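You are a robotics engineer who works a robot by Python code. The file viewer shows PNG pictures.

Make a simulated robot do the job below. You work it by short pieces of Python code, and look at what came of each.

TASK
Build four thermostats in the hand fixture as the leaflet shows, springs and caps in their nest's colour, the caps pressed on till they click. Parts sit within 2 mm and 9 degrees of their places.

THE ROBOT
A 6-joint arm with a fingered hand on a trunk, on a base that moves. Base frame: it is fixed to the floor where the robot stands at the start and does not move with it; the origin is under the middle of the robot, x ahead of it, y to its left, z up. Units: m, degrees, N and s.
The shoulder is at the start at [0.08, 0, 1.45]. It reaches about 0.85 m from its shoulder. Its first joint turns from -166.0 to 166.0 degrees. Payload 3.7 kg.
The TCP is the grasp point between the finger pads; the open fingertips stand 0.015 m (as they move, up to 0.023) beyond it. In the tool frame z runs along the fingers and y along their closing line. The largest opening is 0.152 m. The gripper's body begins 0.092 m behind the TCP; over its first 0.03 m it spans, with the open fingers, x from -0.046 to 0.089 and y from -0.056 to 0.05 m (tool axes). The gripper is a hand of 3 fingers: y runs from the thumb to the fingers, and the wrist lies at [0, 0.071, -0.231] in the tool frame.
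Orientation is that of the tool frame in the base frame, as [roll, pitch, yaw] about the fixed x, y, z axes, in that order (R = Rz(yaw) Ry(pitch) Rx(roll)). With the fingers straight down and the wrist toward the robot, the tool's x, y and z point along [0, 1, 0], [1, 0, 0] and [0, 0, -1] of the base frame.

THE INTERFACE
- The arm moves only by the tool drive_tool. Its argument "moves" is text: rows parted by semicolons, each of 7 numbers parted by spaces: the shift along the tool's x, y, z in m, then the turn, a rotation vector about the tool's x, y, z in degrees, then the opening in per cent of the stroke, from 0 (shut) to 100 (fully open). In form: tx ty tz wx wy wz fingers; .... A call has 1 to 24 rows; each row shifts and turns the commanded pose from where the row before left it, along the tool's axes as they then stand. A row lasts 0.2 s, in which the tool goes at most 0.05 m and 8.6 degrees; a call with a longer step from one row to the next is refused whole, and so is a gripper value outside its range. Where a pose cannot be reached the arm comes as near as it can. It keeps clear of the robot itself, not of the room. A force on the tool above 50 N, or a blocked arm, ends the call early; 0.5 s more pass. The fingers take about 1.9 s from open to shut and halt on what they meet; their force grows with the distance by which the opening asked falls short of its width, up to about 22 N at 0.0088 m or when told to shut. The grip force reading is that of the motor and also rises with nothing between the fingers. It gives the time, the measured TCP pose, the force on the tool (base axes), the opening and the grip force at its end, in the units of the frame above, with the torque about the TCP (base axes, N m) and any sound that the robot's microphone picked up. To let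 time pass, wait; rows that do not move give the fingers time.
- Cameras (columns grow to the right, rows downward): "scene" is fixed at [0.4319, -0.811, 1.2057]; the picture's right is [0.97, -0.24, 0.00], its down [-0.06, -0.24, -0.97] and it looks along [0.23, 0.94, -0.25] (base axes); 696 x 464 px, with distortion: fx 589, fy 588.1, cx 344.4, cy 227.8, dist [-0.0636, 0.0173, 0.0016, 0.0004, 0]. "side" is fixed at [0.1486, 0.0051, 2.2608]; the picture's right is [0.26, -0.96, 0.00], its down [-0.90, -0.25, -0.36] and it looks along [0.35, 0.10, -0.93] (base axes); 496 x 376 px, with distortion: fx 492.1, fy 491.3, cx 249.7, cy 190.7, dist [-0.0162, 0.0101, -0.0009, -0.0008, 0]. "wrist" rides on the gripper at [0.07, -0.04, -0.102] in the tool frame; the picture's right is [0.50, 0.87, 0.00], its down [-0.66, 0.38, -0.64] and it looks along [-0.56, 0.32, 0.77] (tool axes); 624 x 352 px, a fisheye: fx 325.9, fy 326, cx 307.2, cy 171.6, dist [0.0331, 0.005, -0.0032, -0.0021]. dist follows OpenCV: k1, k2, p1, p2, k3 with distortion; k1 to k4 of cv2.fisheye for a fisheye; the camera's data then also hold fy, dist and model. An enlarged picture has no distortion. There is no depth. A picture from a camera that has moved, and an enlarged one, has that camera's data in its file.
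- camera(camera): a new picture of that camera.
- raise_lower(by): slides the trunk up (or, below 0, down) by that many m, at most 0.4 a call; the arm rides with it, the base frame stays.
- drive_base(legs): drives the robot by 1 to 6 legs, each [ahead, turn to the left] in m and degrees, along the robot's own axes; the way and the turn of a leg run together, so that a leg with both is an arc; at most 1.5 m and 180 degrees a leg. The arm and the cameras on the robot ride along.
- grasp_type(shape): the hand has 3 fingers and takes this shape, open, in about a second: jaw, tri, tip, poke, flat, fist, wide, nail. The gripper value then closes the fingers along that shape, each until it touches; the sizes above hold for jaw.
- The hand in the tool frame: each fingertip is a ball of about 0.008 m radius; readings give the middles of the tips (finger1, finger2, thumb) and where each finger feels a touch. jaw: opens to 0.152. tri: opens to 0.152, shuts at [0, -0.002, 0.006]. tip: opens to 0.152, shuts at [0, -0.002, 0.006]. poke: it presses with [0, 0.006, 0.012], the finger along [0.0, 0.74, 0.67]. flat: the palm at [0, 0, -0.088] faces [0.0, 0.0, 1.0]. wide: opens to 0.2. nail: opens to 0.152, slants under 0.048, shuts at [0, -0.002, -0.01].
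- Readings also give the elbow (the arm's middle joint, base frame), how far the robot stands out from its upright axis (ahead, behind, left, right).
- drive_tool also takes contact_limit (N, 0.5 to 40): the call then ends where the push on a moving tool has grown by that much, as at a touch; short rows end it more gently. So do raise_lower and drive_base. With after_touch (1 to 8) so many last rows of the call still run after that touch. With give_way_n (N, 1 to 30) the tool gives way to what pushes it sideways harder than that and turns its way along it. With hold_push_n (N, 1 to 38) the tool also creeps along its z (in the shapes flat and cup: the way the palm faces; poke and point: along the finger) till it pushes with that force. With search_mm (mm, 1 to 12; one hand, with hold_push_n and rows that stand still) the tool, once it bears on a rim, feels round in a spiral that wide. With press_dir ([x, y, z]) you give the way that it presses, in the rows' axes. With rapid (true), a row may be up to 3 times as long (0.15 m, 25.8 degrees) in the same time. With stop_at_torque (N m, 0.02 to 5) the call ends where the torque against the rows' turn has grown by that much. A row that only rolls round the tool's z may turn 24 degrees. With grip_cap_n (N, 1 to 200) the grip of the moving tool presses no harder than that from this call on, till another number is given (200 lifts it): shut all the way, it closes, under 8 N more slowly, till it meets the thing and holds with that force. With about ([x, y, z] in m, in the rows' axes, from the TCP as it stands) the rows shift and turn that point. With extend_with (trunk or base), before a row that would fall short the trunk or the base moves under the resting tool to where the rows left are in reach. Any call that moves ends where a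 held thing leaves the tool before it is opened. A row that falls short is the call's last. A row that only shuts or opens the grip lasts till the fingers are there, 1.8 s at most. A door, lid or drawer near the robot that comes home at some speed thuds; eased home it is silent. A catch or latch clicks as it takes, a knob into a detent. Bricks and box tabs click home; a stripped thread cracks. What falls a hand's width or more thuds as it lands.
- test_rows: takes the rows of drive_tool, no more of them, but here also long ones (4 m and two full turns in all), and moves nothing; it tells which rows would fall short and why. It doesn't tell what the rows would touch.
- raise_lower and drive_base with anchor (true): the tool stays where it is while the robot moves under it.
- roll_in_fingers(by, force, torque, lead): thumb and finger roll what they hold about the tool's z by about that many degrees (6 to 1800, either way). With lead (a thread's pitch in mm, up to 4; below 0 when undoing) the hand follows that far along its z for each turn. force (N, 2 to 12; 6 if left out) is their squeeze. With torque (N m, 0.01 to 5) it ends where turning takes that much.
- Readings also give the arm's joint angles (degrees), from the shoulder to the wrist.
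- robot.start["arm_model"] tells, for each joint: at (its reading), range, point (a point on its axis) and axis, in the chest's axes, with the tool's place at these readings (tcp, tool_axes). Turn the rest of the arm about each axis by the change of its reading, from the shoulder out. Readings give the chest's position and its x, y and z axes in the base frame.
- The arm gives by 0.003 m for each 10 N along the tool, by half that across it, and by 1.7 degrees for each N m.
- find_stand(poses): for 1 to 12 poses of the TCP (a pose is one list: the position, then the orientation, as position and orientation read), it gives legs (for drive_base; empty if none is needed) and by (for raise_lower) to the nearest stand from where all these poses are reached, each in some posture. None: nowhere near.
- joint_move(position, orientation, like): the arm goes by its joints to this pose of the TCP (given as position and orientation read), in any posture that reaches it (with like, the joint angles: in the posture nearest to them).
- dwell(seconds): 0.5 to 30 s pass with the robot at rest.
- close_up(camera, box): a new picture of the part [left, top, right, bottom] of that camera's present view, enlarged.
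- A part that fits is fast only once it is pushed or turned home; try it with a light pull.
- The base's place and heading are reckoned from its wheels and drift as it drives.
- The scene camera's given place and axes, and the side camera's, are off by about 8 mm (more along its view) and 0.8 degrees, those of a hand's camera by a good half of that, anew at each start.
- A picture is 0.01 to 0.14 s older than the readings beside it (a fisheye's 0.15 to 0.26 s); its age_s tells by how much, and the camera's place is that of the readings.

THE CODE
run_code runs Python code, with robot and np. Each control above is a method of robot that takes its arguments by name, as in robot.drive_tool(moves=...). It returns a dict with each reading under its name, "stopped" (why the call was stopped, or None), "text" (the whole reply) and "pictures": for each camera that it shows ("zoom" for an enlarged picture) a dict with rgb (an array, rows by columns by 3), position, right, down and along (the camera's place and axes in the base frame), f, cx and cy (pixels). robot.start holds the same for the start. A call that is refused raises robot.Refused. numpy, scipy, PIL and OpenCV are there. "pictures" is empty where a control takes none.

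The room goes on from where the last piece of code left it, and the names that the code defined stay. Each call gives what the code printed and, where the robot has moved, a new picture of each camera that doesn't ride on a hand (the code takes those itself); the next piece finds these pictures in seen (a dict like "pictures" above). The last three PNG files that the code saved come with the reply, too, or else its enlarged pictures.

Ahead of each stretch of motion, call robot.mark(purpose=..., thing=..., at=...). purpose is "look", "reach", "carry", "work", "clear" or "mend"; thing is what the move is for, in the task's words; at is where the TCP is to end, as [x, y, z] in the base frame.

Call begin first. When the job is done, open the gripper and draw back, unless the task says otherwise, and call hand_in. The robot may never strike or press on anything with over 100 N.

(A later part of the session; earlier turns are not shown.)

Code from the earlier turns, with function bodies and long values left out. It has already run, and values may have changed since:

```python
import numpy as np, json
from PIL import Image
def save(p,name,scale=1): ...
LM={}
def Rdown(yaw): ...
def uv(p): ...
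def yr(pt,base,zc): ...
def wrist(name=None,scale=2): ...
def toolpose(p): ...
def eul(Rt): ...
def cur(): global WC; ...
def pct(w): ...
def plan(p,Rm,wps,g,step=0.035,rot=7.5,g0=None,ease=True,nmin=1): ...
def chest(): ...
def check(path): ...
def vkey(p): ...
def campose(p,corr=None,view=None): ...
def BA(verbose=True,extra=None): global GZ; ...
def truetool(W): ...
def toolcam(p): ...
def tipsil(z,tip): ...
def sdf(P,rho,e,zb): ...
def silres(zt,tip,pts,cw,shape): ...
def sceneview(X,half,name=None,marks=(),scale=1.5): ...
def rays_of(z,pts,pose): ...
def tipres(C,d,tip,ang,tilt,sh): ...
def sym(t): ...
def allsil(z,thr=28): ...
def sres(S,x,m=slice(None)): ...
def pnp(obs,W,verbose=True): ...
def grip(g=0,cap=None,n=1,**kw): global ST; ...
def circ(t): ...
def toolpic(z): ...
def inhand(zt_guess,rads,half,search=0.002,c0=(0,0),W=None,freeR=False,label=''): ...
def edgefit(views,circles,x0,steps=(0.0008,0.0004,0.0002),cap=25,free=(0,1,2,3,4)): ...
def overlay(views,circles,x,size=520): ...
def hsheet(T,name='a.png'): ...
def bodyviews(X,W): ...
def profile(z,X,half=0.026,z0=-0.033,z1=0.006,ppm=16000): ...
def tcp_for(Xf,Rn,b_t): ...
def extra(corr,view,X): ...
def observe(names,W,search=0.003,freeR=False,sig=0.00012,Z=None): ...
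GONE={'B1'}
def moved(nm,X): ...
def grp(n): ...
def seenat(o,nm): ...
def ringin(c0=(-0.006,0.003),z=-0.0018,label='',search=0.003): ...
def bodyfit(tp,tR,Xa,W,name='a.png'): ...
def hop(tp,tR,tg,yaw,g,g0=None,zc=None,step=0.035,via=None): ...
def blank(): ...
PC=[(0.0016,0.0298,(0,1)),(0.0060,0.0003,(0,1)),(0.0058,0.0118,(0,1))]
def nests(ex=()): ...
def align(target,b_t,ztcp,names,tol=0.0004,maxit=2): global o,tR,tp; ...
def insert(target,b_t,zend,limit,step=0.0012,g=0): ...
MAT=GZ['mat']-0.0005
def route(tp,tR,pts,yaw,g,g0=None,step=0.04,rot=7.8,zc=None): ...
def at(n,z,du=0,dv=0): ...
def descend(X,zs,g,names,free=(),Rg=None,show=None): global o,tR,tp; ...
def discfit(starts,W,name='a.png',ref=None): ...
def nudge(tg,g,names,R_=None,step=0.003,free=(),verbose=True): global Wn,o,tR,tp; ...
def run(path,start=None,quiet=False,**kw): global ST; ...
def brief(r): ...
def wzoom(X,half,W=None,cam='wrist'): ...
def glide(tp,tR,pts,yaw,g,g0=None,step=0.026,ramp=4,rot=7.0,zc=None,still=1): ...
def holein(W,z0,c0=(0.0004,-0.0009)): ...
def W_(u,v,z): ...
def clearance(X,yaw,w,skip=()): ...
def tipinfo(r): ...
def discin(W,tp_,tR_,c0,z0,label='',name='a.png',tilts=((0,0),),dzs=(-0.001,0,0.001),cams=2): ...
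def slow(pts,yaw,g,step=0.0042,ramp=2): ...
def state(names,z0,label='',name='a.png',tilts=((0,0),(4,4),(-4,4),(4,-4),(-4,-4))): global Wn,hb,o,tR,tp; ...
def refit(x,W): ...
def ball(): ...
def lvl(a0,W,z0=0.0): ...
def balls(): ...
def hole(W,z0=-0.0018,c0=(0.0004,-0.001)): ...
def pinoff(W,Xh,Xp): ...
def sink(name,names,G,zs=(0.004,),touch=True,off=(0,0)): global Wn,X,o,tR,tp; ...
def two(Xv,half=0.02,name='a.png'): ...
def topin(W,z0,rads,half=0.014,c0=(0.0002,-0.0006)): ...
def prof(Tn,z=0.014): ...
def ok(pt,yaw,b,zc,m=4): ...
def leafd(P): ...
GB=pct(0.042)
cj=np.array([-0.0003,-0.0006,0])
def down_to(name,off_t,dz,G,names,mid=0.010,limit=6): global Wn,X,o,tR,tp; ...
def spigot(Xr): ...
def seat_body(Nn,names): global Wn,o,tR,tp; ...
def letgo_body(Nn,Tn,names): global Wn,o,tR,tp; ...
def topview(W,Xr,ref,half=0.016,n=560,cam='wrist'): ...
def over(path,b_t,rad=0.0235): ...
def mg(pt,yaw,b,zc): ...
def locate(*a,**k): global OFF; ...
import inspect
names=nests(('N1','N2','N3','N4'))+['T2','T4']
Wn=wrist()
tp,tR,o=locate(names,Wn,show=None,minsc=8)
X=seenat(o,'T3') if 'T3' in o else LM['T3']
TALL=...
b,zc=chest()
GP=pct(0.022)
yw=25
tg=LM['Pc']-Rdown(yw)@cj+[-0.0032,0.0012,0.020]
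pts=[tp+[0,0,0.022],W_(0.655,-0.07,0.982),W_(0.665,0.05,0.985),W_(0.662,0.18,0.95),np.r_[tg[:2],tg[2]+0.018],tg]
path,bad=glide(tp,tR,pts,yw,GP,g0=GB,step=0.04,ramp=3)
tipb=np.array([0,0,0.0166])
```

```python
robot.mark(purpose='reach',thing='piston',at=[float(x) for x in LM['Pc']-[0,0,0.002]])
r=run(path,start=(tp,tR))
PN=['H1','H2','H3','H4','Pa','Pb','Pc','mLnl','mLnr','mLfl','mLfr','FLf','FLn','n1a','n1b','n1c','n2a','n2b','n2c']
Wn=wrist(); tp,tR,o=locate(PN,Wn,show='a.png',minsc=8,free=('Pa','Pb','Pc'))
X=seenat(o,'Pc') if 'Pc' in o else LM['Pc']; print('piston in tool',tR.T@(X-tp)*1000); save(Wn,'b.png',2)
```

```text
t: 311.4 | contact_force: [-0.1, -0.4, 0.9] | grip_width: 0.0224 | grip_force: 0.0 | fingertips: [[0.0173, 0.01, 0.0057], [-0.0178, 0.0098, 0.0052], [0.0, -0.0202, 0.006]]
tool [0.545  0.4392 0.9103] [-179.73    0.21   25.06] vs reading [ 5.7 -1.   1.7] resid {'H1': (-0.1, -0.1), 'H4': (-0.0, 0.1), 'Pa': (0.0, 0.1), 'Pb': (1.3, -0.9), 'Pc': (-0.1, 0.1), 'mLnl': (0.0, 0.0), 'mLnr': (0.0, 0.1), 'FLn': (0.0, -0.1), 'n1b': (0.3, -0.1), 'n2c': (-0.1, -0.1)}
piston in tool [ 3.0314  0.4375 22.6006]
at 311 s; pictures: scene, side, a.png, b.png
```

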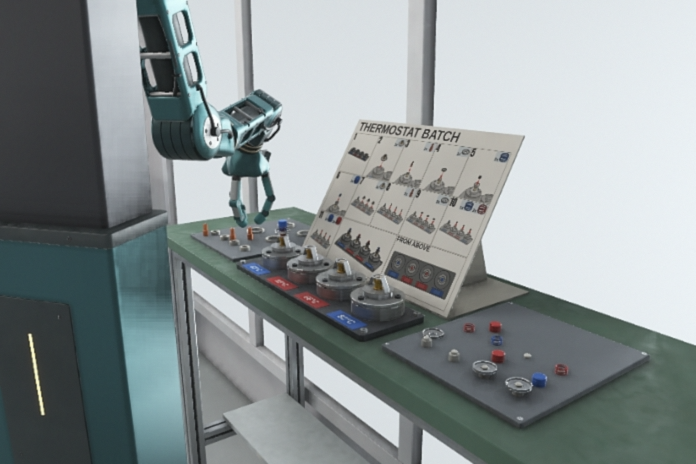

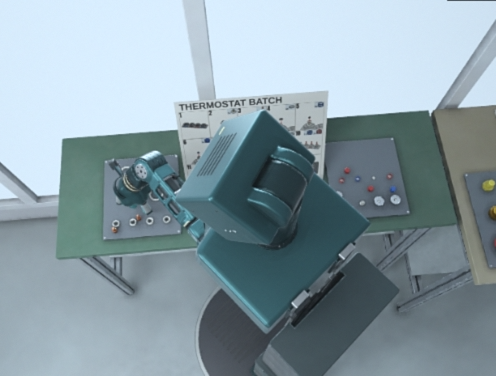

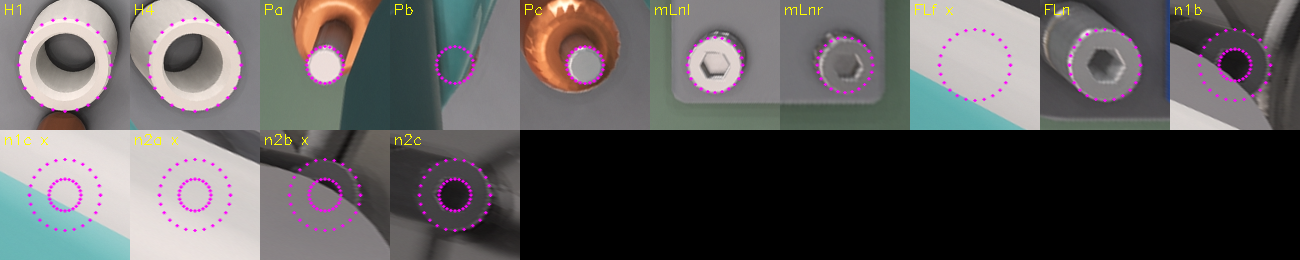

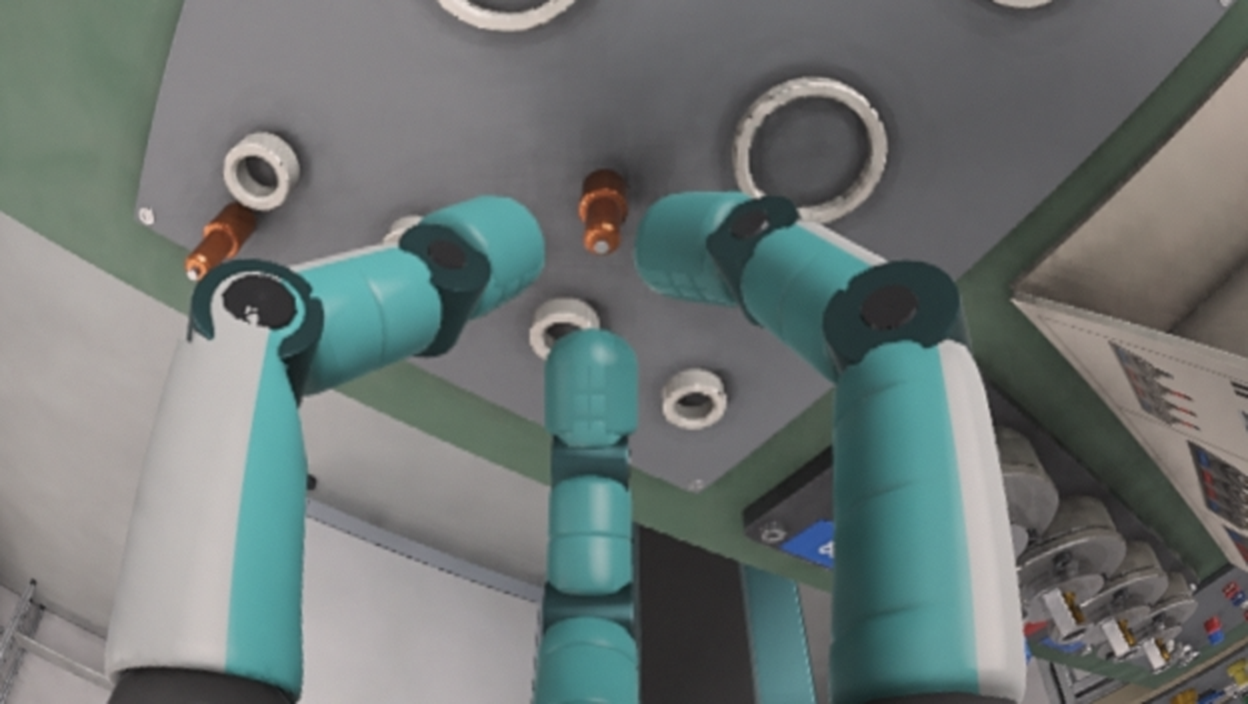

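```python
PN2=[a for a in PN if a!='Pb']
r=down_to('Pc',cj,-0.002,GP,PN2,mid=0.008); print((tp[2]-MAT)*1000); two(X-[0,0,0.008],0.025)
```

```text
part in tool [ 0.9 -1.1  4.8] wanted [-0.3 -0.6  0. ] [-0.2, 0.6, 0.1] True
part in tool [-1.6  0.1 -1.6] wanted [-0.3 -0.6  0. ] [0.2, -0.3, 0.0] True
28.008753695152656
at 314 s; pictures: scene, side, a.png
```

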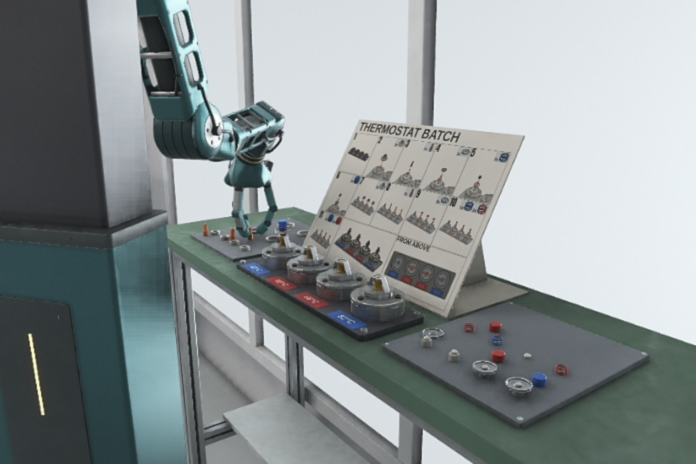

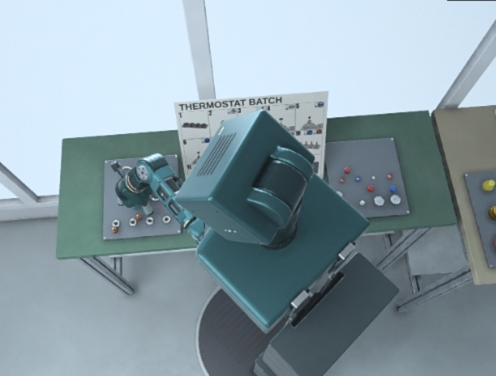

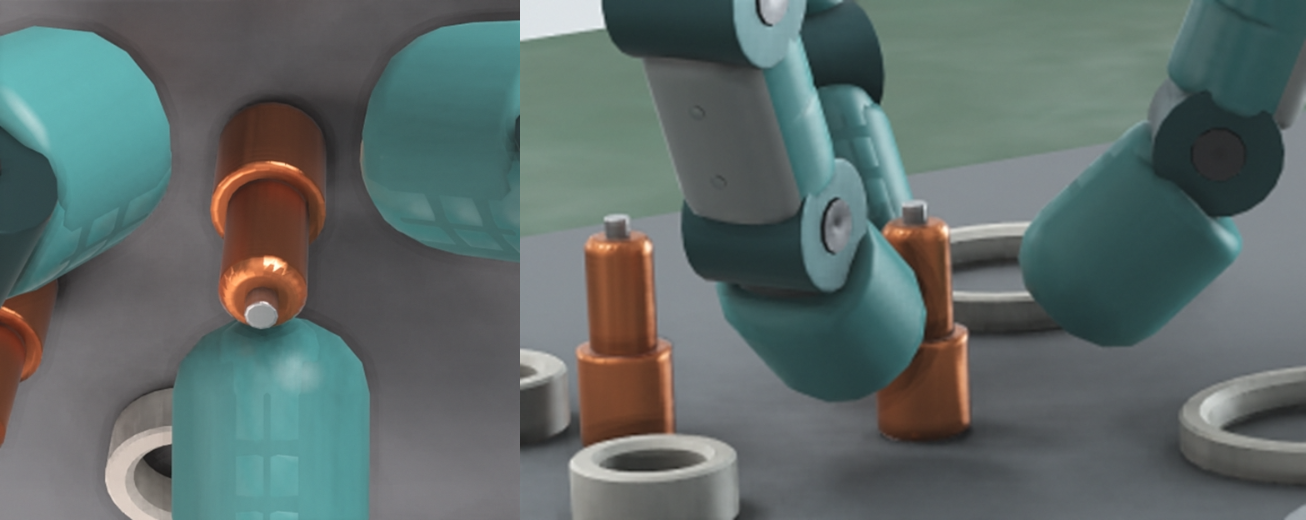

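```python
e=np.r_[(X-tR@cj-tp)[:2],-0.0005]*0.6
r=run([(tp+e,tR,pct(0.015))]*2,start=(tp,tR),quiet=None,grip_cap_n=5)
Wn=wrist(); tp,tR,o=locate(PN2,Wn,show=None,minsc=8,free=('Pc',),verbose=False); X=seenat(o,'Pc'); print(tR.T@(X-tp)*1000); tipinfo(r)
if np.linalg.norm((tR.T@(X-tp)-cj)[:2])<0.0011:
    r=grip(0,cap=5); tipinfo(r)
    Wn=wrist(); tp,tR,o=locate(PN2,Wn,show=None,minsc=8,free=('Pc',),verbose=False); X=seenat(o,'Pc'); print(tR.T@(X-tp)*1000)
two(X-[0,0,0.008],0.025)
```

```text
[-0.964  -0.8896 -1.8424]
centre [-0.6 -0.7] R 13.8 z [6.1 6.3 6.1] w 14.7 F 0.1 None
t: 315.7 | contact_force: [0.1, -0.1, 0.5] | mean force: [-0.14, 0.07, 0.11] | grip_width: 0.007 | grip_force: 3.4 | fingertips: [[0.0091, 0.005, 0.0051], [-0.0104, 0.0059, 0.0062], [-0.0005, -0.0111, 0.0054]] | touch: [[0.0029, 0.0025, 0.0048], [-0.0043, 0.0023, 0.0067], [0.0, -0.0037, 0.0066]]
centre [-0.9  0.1] R 11.2 z [5.1 6.2 5.4] | in 6.7 below -0.3 z 4.8 | in 7.1 below 0.5 z 6.7 | in 7.4 below 1.2 z 6.6 w 7.0 F 3.4 None
Traceback (most recent call last):
  File "code190", line 6, in <module>
    Wn=wrist(); tp,tR,o=locate(PN2,Wn,show=None,minsc=8,free=('Pc',),verbose=False); X=seenat(o,'Pc'); print(tR.T@(X-tp)*1000)
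                                                                                       ~~~~~~^^^^^^^^
  File "code43", line 12, in seenat
    def seenat(o,nm): v=o[nm]; return onz(v[0],v[2],v[3],LM[nm][2])
                        ~^^^^
KeyError: 'Pc'
at 316 s; pictures: scene, side, 3192_zoom.png, 3193_zoom.png, 3194_zoom.png
```

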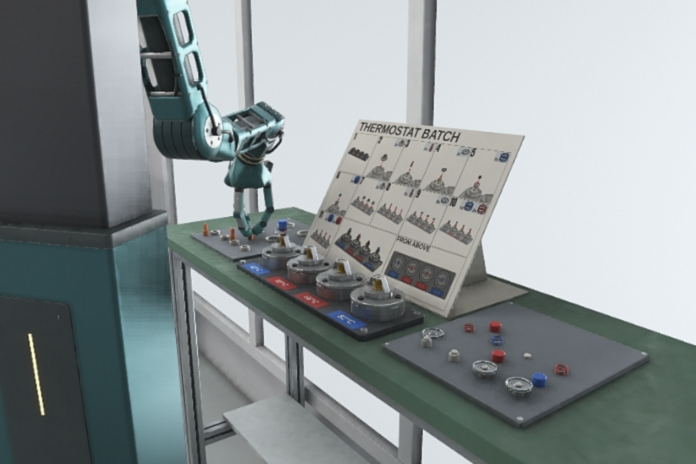

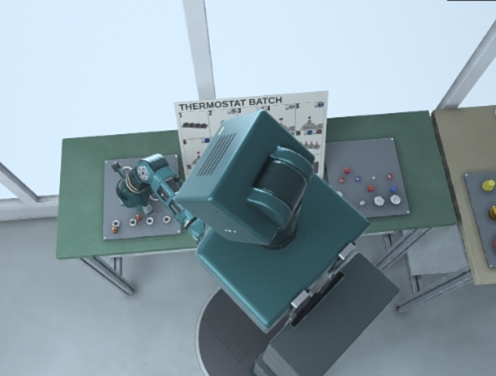

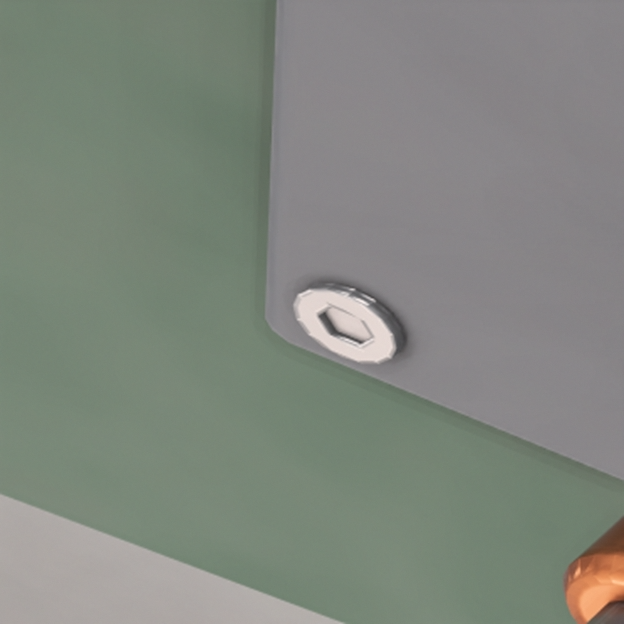

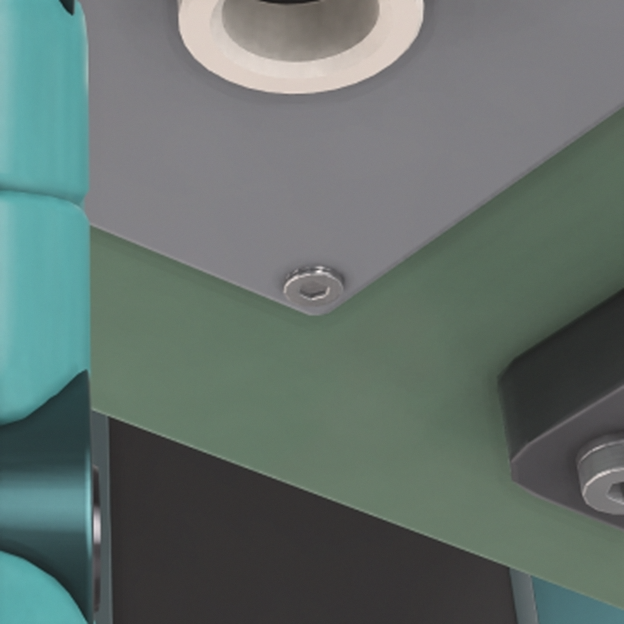

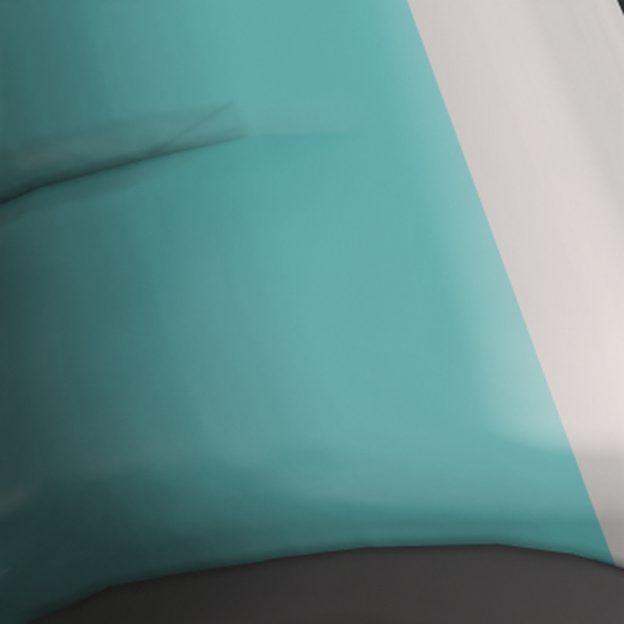

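```python
two(LM['Pc']-[0,0,0.008],0.025)
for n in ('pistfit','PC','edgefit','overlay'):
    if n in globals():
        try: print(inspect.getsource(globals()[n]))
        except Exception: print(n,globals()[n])
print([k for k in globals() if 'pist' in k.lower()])
```

```text
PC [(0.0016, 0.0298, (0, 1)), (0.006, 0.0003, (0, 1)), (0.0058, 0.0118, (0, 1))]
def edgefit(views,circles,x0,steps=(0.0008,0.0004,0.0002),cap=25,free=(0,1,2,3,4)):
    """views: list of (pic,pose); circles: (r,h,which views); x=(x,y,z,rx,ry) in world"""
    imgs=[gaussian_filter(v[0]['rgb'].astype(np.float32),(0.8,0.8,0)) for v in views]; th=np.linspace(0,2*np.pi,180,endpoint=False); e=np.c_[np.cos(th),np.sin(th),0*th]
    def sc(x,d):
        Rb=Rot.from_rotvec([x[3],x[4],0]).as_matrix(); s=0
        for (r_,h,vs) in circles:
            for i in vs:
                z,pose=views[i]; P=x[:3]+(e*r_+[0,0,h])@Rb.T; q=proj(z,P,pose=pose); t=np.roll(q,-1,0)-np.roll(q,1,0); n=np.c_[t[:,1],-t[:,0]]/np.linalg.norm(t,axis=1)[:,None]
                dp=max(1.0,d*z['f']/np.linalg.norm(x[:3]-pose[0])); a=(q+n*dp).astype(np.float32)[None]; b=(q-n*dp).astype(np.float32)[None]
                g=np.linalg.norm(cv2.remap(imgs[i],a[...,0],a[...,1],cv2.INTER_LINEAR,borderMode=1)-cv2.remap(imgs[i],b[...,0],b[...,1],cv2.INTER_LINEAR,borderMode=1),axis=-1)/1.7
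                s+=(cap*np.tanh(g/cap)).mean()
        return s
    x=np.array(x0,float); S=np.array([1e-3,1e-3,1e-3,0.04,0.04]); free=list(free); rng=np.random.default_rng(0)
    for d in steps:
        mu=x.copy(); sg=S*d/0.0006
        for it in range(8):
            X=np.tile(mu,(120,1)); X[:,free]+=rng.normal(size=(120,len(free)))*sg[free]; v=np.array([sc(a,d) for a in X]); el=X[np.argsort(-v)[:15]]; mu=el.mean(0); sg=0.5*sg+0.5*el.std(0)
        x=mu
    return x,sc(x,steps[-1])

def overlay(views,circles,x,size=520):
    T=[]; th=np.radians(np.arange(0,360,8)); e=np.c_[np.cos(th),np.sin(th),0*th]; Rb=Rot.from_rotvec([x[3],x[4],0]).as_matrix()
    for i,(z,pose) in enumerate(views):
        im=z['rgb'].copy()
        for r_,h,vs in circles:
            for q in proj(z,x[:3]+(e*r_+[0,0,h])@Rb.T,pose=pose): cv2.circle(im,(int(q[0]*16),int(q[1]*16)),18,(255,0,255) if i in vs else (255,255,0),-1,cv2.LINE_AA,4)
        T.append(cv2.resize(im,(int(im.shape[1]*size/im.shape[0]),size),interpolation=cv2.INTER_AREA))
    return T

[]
at 316 s; pictures: a.png
```

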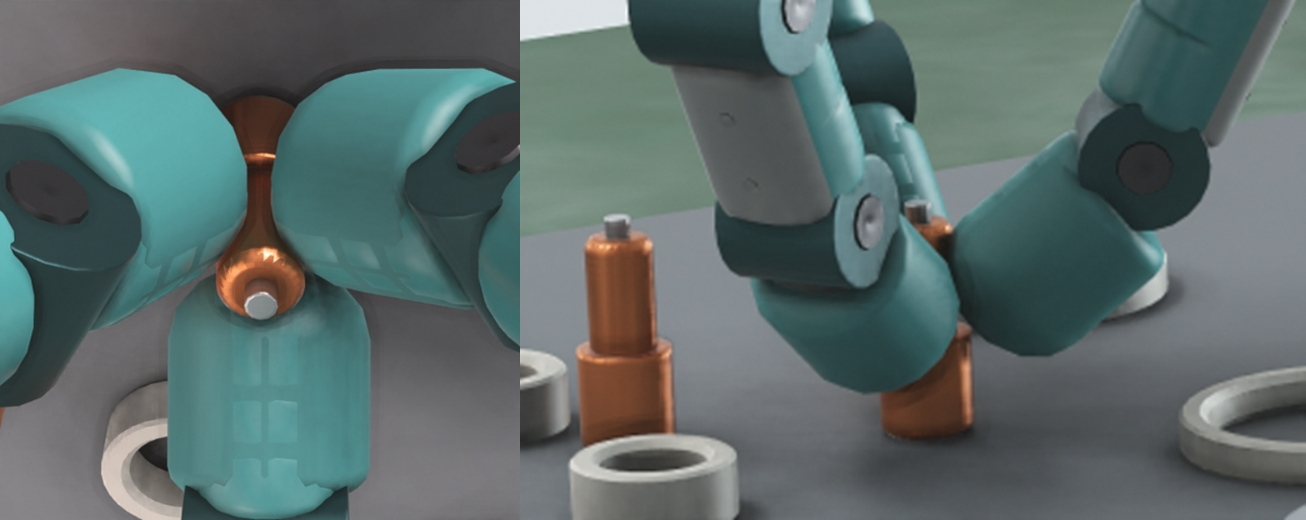

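```python
def pinin(W,z0=-0.002):
    return topin(W,z0,[(0.0016,0,0)],half=0.012,c0=(-0.0005,-0.0003))
hb=tp[2]-MAT; Xp,_=pinin(Wn,hb-0.0295); b_t=np.r_[Xp[:2],hb]; print(b_t*1000)
GONE.add('Pc'); TALL=[t for t in TALL if t[0]!='Pc']
yw=-12
tg=LM['T2']+[0,0,0.006]-Rdown(yw)@b_t
pts=[tp+[0,0,0.03],W_(0.655,0.13,0.975),W_(0.648,0.04,0.992),W_(0.643,-0.04,0.982),np.r_[tg[:2],tg[2]+0.016],tg]
path,bad=glide(tp,tR,pts,yw,0,step=0.032,ramp=3)
print(len(path),bad,over(path,b_t,rad=0.006),over(path,tipb,rad=0.03), min(mg(p_,eul(R_)[2],*chest())[0] for p_,R_,g_ in path))
assert not bad
robot.mark(purpose='carry',thing='piston to nest 2',at=[float(x) for x in LM['T2']+[0,0,0.021]])
r=run(path,start=(tp,tR))
names=nests(('N1','N2','N3','N4'))+['T2','T3','T4']
Wn=wrist(); tp,tR,o=locate(names,Wn,show=None,minsc=8)
Xp,_=pinin(Wn,hb-0.0295)
def pistfit(W,name='a.png'):
    X0=tp+tR@b_t; zw=wzoom(X0+[0,0,0.01],0.026,W); zc_=wzoom(X0+[0,0,0.008],0.026,cam='scene'); vw=[(zw,campose(zw)),(zc_,campose(zc_))]
    x,sc=edgefit(vw,PC,np.r_[X0,0,0],steps=(0.0004,0.0003,0.0002)); hsheet(overlay(vw,PC,x,560),name)
    print('bottom in tool',tR.T@(x[:3]-tp)*1000,'tilt',np.degrees(x[3:]),sc); return x
x=pistfit(Wn); print('bottom-ring',(x[:3]-LM['T2'])*1000,(tp+tR@b_t-LM['T2'])*1000)
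```

```text
top [-0.24 -0.65 -2.23] 25
[-0.2365 -0.6545 27.2651]
16 [] [('cap1', 19), ('body2', 6)] [('cap1', 25), ('body2', 17), ('Pb', -13)] 12
t: 319.1 | contact_force: [0.3, -0.1, 0.1] | grip_width: 0.0052 | grip_force: 5.1 | fingertips: [[0.0091, 0.005, 0.0051], [-0.0085, 0.0048, 0.0059], [0.0005, -0.0099, 0.0057]] | touch: [[0.0029, 0.0033, 0.0065], [-0.0041, 0.002, 0.0059], [0.0005, -0.0048, 0.0063]]
tool [0.622  0.1594 0.9506] [179.76  -0.24 -12.47] vs reading [ 1.1 -1.3  1.5] resid {'n1b': (-0.0, 0.1), 'n1c': (-0.0, 0.0), 'n2b': (0.1, -0.2), 'n2c': (-0.0, 0.1), 'n3a': (-0.1, -0.1), 'n3b': (0.0, -0.1), 'n3c': (-0.0, -0.2), 'n4a': (-0.1, -0.0), 'n4b': (0.1, -0.3), 'n4c': (-0.0, -0.0), 'FLf': (-0.0, -0.0), 'FLn': (0.9, 0.7), 'FRf': (-0.1, -0.2), 'FRn': (0.1, 0.2), 'mLnr': (-0.1, 0.1), 'H4': (0.1, -0.1), 'mRnl': (0.0, 0.0), 'T2': (0.1, 0.1), 'T3': (0.1, 0.2), 'T4': (-0.0, 0.4)}
top [-0.51 -0.82 -2.23] 25
bottom in tool [ 1.0611  0.4175 27.9173] tilt [-3.1755 -3.1204] 60.499516
bottom-ring [-1.8108 -2.3266  7.808 ] [-2.8483 -0.9964  8.4502]
at 319 s; pictures: scene, side, a.png
```

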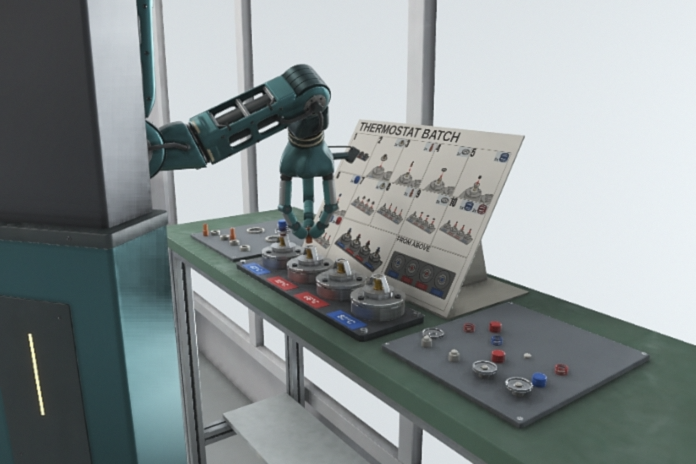

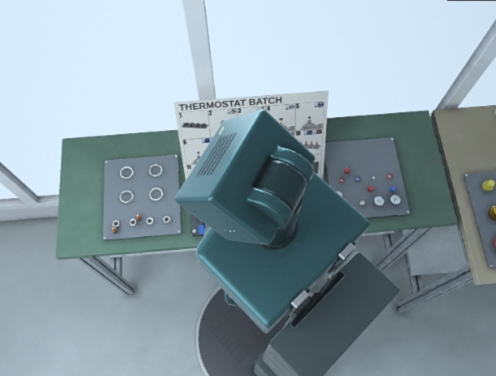

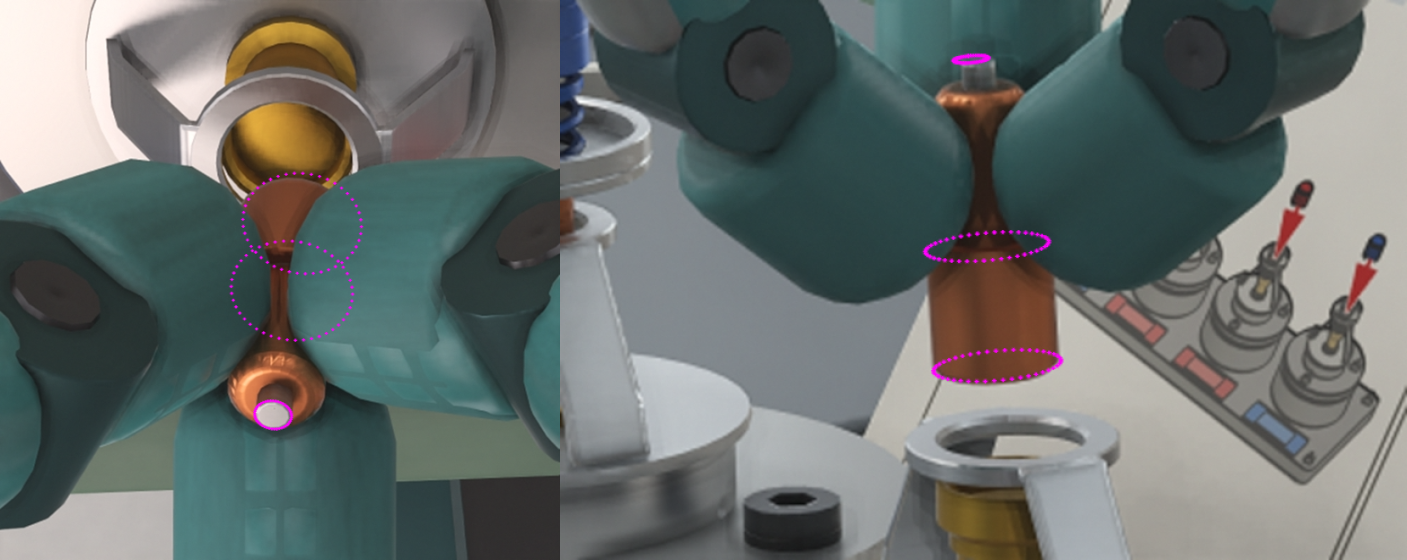

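```python
b_t=np.r_[0.65*(tR.T@(x[:3]-tp))[:2]+0.35*b_t[:2],0.0276]
e=np.r_[(LM['T2']-(tp+tR@b_t))[:2],0]*0.85; h=(tp+tR@b_t-LM['T2'])[2]
r=run([(tp+e*f-[0,0,(h-0.0018)*g_],tR,0) for f,g_ in ((0.6,0.4),(1,0.8),(1,1),(1,1))],start=(tp,tR),quiet=None)
Wn=wrist(); tp,tR,o=locate([a for a in names if a not in('FLn','T2')],Wn,show=None,minsc=8,verbose=False); print('bottom-ring',(tp+tR@b_t-LM['T2'])*1000); two(LM['T2']+[0,0,0.006],0.02)
```

```text
bottom-ring [ 0.6826 -0.19    2.166 ]
at 320 s; pictures: scene, side, a.png
```

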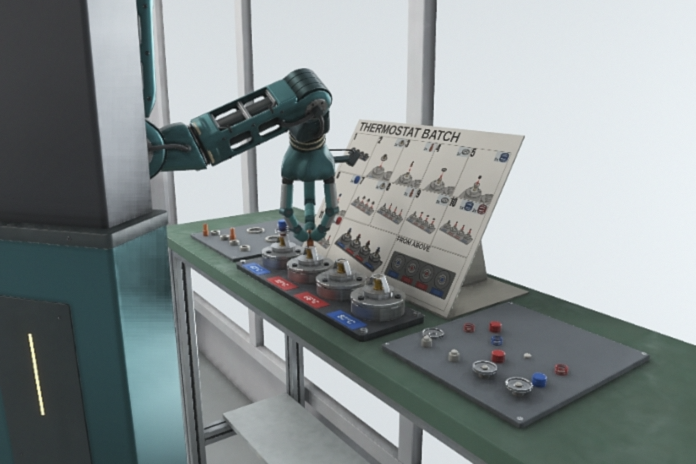

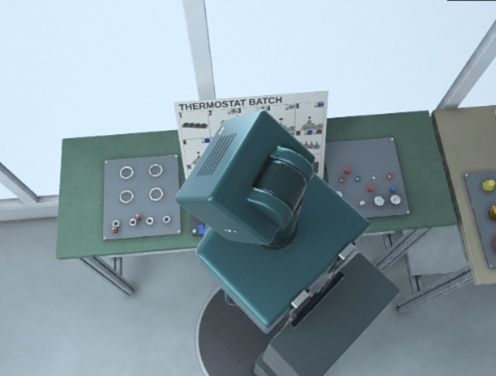

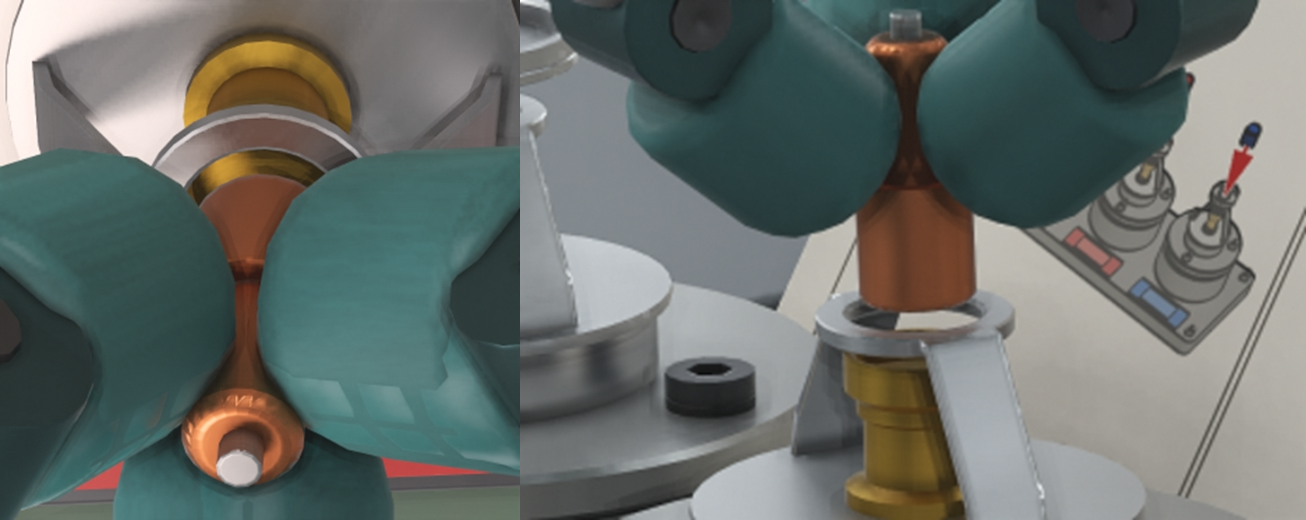

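```python
def put_piston(Tn,nm):
    global tp,tR,o,Wn
    d=tp+tR@b_t-LM[Tn]; e=-np.r_[d[:2],0]*(0.5 if np.hypot(*d[:2])>0.0005 else 0); D_=d[2]+0.0064+0.0007
    r=run([(tp+e-[0,0,D_*f],tR,0) for f in (0.12,0.27,0.42,0.57,0.72,0.87,1,1)],start=(tp,tR),contact_limit=3)
    Wn=wrist(); tp,tR,o=locate(nm,Wn,show=None,minsc=8,verbose=False); print('bottom-ring',(tp+tR@b_t-LM[Tn])*1000); two(LM[Tn]+[0,0,0.006],0.02); return r
nm=[a for a in names if a not in('FLn','T2')]
r=put_piston('T2',nm)
```

```text
t: 322.2 | contact_force: [-0.3, 0.2, 1.7] | grip_width: 0.0056 | grip_force: 5.4 | fingertips: [[0.0095, 0.005, 0.0057], [-0.0085, 0.0048, 0.0059], [0.0005, -0.0099, 0.0057]] | touch: [[0.0031, 0.0033, 0.006], [-0.0037, 0.002, 0.0056], [0.0016, -0.0034, 0.0056]]
bottom-ring [ 0.2225 -0.261  -7.1936]
at 322 s; pictures: scene, side, a.png
```

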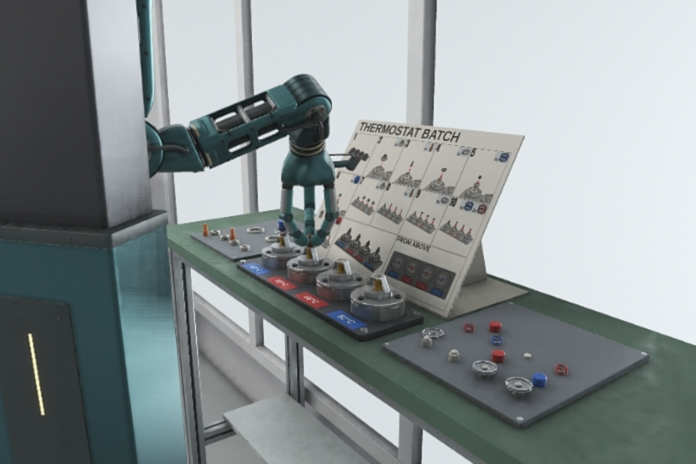

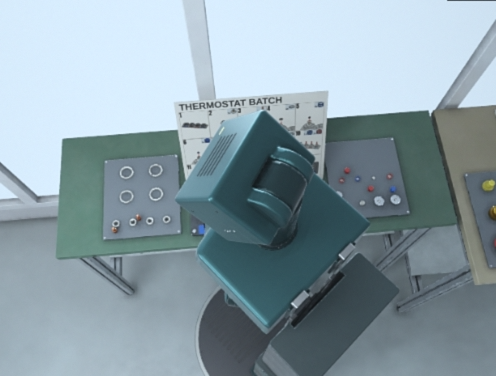

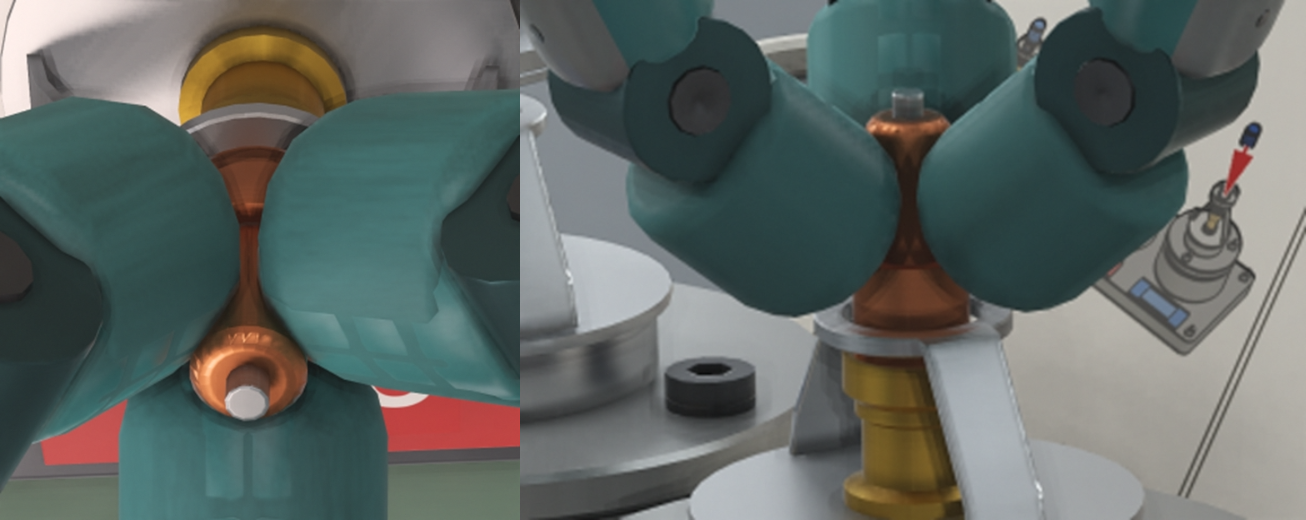

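```python
LM['P2']=LM['T2']+[0,0,0.0234]; TALL=[t for t in TALL if t[0]!='body2']+[('pist2',LM['T2'],0.006,0.9385),('body2',LM['T2'],0.023,0.915)]
yw=15; t1=tp+[0,0,0.0007]
tg=LM['Pb']-Rdown(yw)@cj+[-0.001,0.001,0.017]
t2=t1+[0,0,0.006]
pts=[t1+[0,0,0.032],W_(0.641,-0.02,0.982),W_(0.638,0.06,0.984),W_(0.63,0.19,0.95),np.r_[tg[:2],tg[2]+0.02],tg]
path,bad=glide(t1,tR,pts,yw,GP,step=0.038,ramp=3)
print(len(path),bad,over(path,tipb,rad=0.035), min(mg(p_,eul(R_)[2],*chest())[0] for p_,R_,g_ in path)); print([np.round((p_-t1)*1000).tolist() for p_,_,_ in path[:5]])
assert not bad
robot.mark(purpose='clear',thing='piston in nest 2',at=[float(x) for x in t1])
r=run([(t1,tR,GP)]*2,start=(tp,tR),quiet=None); tipinfo(r)
robot.mark(purpose='reach',thing='piston',at=[float(x) for x in LM['Pb']-[0,0,0.002]])
r=run(path,start=(t1,tR))
PN=['H1','H2','H3','H4','Pa','Pb','mLnl','mLnr','mLfl','mLfr','FLf','FLn','n1a','n1b','n1c','n2a','n2b','n2c']
Wn=wrist(); tp,tR,o=locate(PN,Wn,show='a.png',minsc=8,free=('Pa','Pb'))
X=seenat(o,'Pb') if 'Pb' in o else LM['Pb']; print('piston in tool',tR.T@(X-tp)*1000); Image.fromarray(prof('T2')).save('b.png')
```

```text
15 [] [('cap1', 18), ('Pb', 0), ('pist2', -12), ('body2', 11)] 12
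[[0.0, 0.0, 7.0], [-1.0, 3.0, 20.0], [-6.0, 16.0, 34.0], [-17.0, 43.0, 43.0], [-30.0, 75.0, 47.0]]
centre [-0. -1.] R 18.8 z [6.6 5.9 5.6] w 22.5 F 0.1 None
t: 326.7 | contact_force: [-1.1, 0.3, -0.2] | grip_width: 0.0232 | grip_force: 0.1 | fingertips: [[0.0171, 0.0099, 0.0063], [-0.0159, 0.0089, 0.0059], [0.0001, -0.0198, 0.0056]]
tool [0.5085 0.4444 0.9051] [-179.99    0.05   15.03] vs reading [ 4.3 -0.8  1.9] resid {'H1': (-0.1, -0.0), 'Pa': (-1.1, 0.7), 'Pb': (-0.2, 0.3), 'mLnl': (0.1, 0.0), 'FLf': (-0.0, 0.1), 'n1a': (0.0, -0.1), 'n1b': (0.3, -0.3), 'n1c': (0.0, 0.0), 'n2a': (0.2, 2.2), 'n2c': (0.0, -0.0)}
piston in tool [ 1.8072  1.6174 17.4197]
at 327 s; pictures: scene, side, a.png, b.png
```

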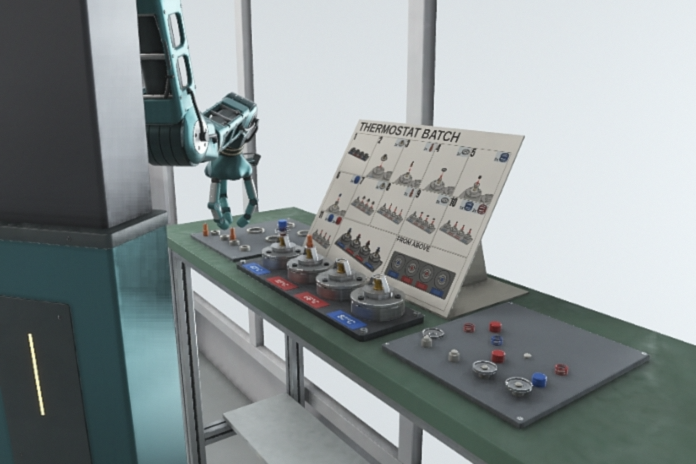

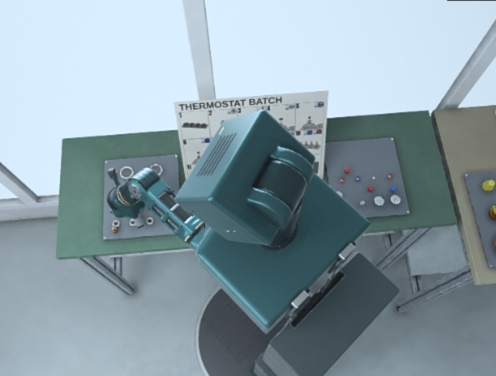

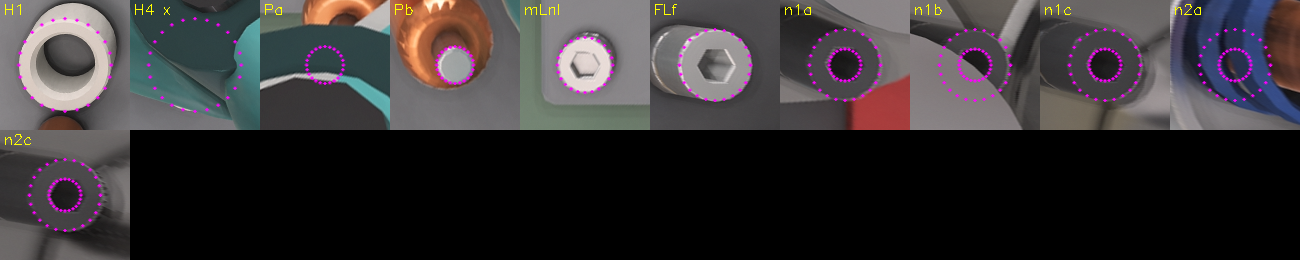

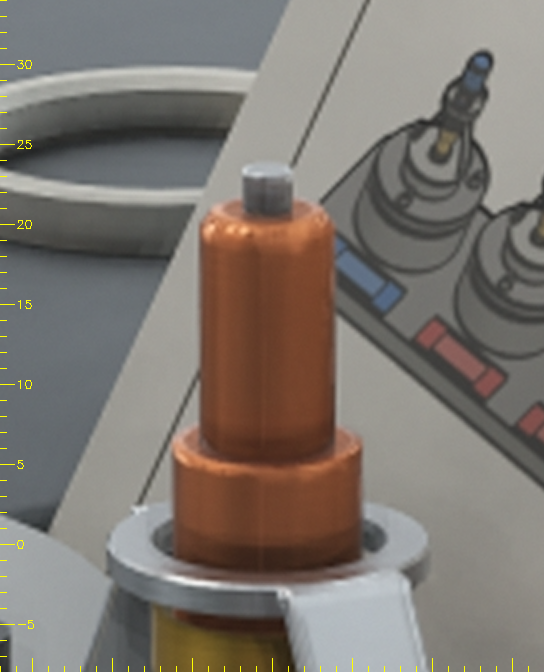

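```python
def pick_piston(n,nm):
    global tp,tR,o,Wn,X,hb,b_t
    tg=X-tR@cj; tg[2]=X[2]+0.002; e=tg-tp
    r=run([(tp+e*[f,f,g_],tR,GP) for f,g_ in ((0.5,0.2),(1,0.55),(1,0.85),(1,1),(1,1))],start=(tp,tR),quiet=None)
    Wn=wrist(); tp,tR,o=locate(nm,Wn,show=None,minsc=8,free=(n,),verbose=False); X=seenat(o,n) if n in o else X; print(tR.T@(X-tp)*1000,n in o)
    e=np.r_[(X-tR@cj-tp)[:2]*0.6,MAT+0.0275-tp[2]]
    r=run([(tp+e*[1,1,0.6],tR,pct(0.018)),(tp+e,tR,pct(0.016)),(tp+e,tR,pct(0.016))],start=(tp,tR),quiet=None,grip_cap_n=5)
    Wn=wrist(); tp,tR,o=locate(nm,Wn,show=None,minsc=8,free=(n,),verbose=False); X=seenat(o,n) if n in o else X; print(tR.T@(X-tp)*1000,n in o); tipinfo(r)
    if np.linalg.norm((tR.T@(X-tp)-cj)[:2])<0.0012:
        r=grip(0,cap=5); tipinfo(r)
        Wn=wrist(); tp,tR,o=locate([a for a in nm if a!=n],Wn,show=None,minsc=8,verbose=False)
        hb=tp[2]-MAT; Xp,_=pinin(Wn,hb-0.0295); b_t=np.r_[Xp[:2],hb]; print(b_t*1000)
    two(X-[0,0,0.008],0.025)
pick_piston('Pb',[a for a in PN if a not in ('Pa','n2a')])
```

```text
[-0.5836 -1.7005  2.2503] True
[-0.784  -1.0957 -3.6252] False
centre [ 0.1 -1.2] R 12.8 z [4.  3.7 4.2] w 18.4 F 0.4 None
t: 330.4 | contact_force: [-0.3, 0.6, 0.2] | mean force: [-0.04, -0.12, 0.28] | grip_width: 0.0055 | grip_force: 4.9 | fingertips: [[0.0088, 0.0046, 0.0054], [-0.0086, 0.0044, 0.0058], [-0.0004, -0.0105, 0.0055]] | touch: [[0.0027, 0.002, 0.0062], [-0.004, 0.002, 0.0061], [0.0005, -0.0052, 0.0056]]
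centre [ 0.2 -0.5] R 10.0 z [5.4 5.8 5.5] | in 6.6 below 0.8 z 6.2 | in 5.2 below 0.3 z 6.1 | in 5.4 below 0.1 z 5.6 w 5.5 F 4.9 None
top [-0.22 -0.82 -3.54] 25
[-0.2235 -0.8168 25.9601]
at 330 s; pictures: scene, side, a.png
```

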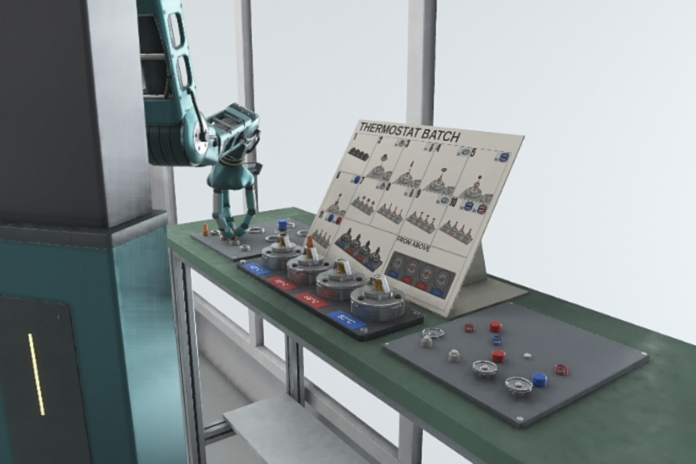

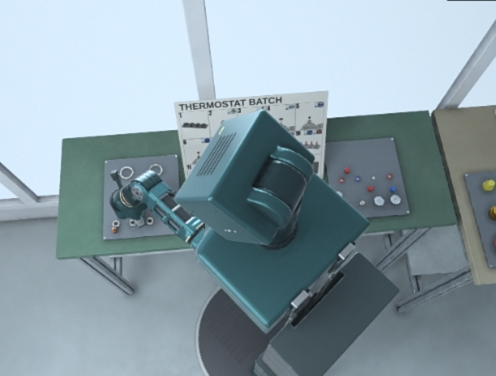

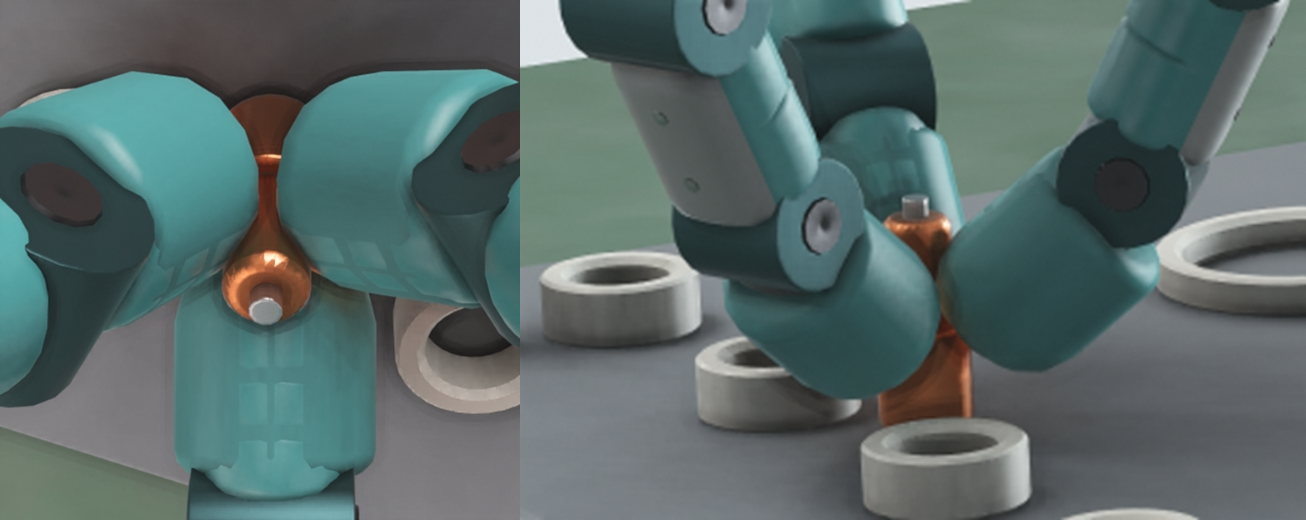

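```python
GONE.add('Pb'); TALL=[t for t in TALL if t[0]!='Pb']
yw=-32
tg=LM['T3']+[0.001,0.0005,0.0045]-Rdown(yw)@b_t
pts=[tp+[0,0,0.032],W_(0.634,0.13,0.975),W_(0.64,0.04,0.99),W_(0.642,-0.09,0.986),W_(0.642,-0.14,0.978),np.r_[tg[:2],tg[2]+0.016],tg]
path,bad=glide(tp,tR,pts,yw,0,step=0.032,ramp=3)
print(len(path),bad,over(path,b_t,rad=0.006),over(path,tipb,rad=0.03), min(mg(p_,eul(R_)[2],*chest())[0] for p_,R_,g_ in path))
assert not bad
robot.mark(purpose='carry',thing='piston to nest 3',at=[float(x) for x in LM['T3']+[0,0,0.02]])
r=run(path,start=(tp,tR))
names=[a for a in nests(('N1','N2','N3','N4'))+['T3','T4','P2'] if a!='FLn']
Wn=wrist(); tp,tR,o=locate(names,Wn,show=None,minsc=8,free=('P2',))
Xp,_=pinin(Wn,hb-0.0295)
x=pistfit(Wn); print('bottom-ring',(x[:3]-LM['T3'])*1000,(tp+tR@b_t-LM['T3'])*1000)
```

```text
20 [] [('cap1', 20), ('body3', 4), ('pist2', 21), ('body2', 44)] [('cap1', 27), ('body3', 14), ('pist2', 30), ('body2', 49)] 12
t: 334.9 | contact_force: [-0.4, 0.1, -0.3] | grip_width: 0.0055 | grip_force: 4.9 | fingertips: [[0.0088, 0.0046, 0.0054], [-0.0086, 0.0044, 0.0058], [-0.0004, -0.0105, 0.0055]] | touch: [[0.0044, 0.0019, 0.0065], [-0.003, 0.002, 0.0057], [0.0001, -0.0049, 0.0059]]
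tool [0.6596 0.0728 0.947 ] [-179.92    0.15  -31.99] vs reading [ 0.8 -2.2 -0. ] resid {'n1b': (-0.1, 0.1), 'n1c': (0.1, -0.0), 'n2b': (-0.0, -0.2), 'n2c': (-0.0, 0.1), 'n3b': (-0.0, 0.0), 'n3c': (-0.1, -0.1), 'n4a': (-0.0, -0.2), 'n4c': (-0.0, -0.1), 'FLf': (0.1, 0.0), 'FRn': (0.1, 0.1), 'mLnr': (-0.0, -0.0), 'H3': (-0.0, -0.0), 'H4': (0.1, -0.1), 'mRnl': (-0.0, -0.0), 'T3': (0.3, 0.1), 'T4': (0.0, 0.3)}
top [-0.   -0.72 -3.54] 25
bottom in tool [ 0.6016 -2.0947 25.2626] tilt [ 2.0246 -0.8814] 68.9631
bottom-ring [3.061  2.2375 6.7822] [1.6832 1.5927 6.085 ]
at 335 s; pictures: scene, side, a.png
```

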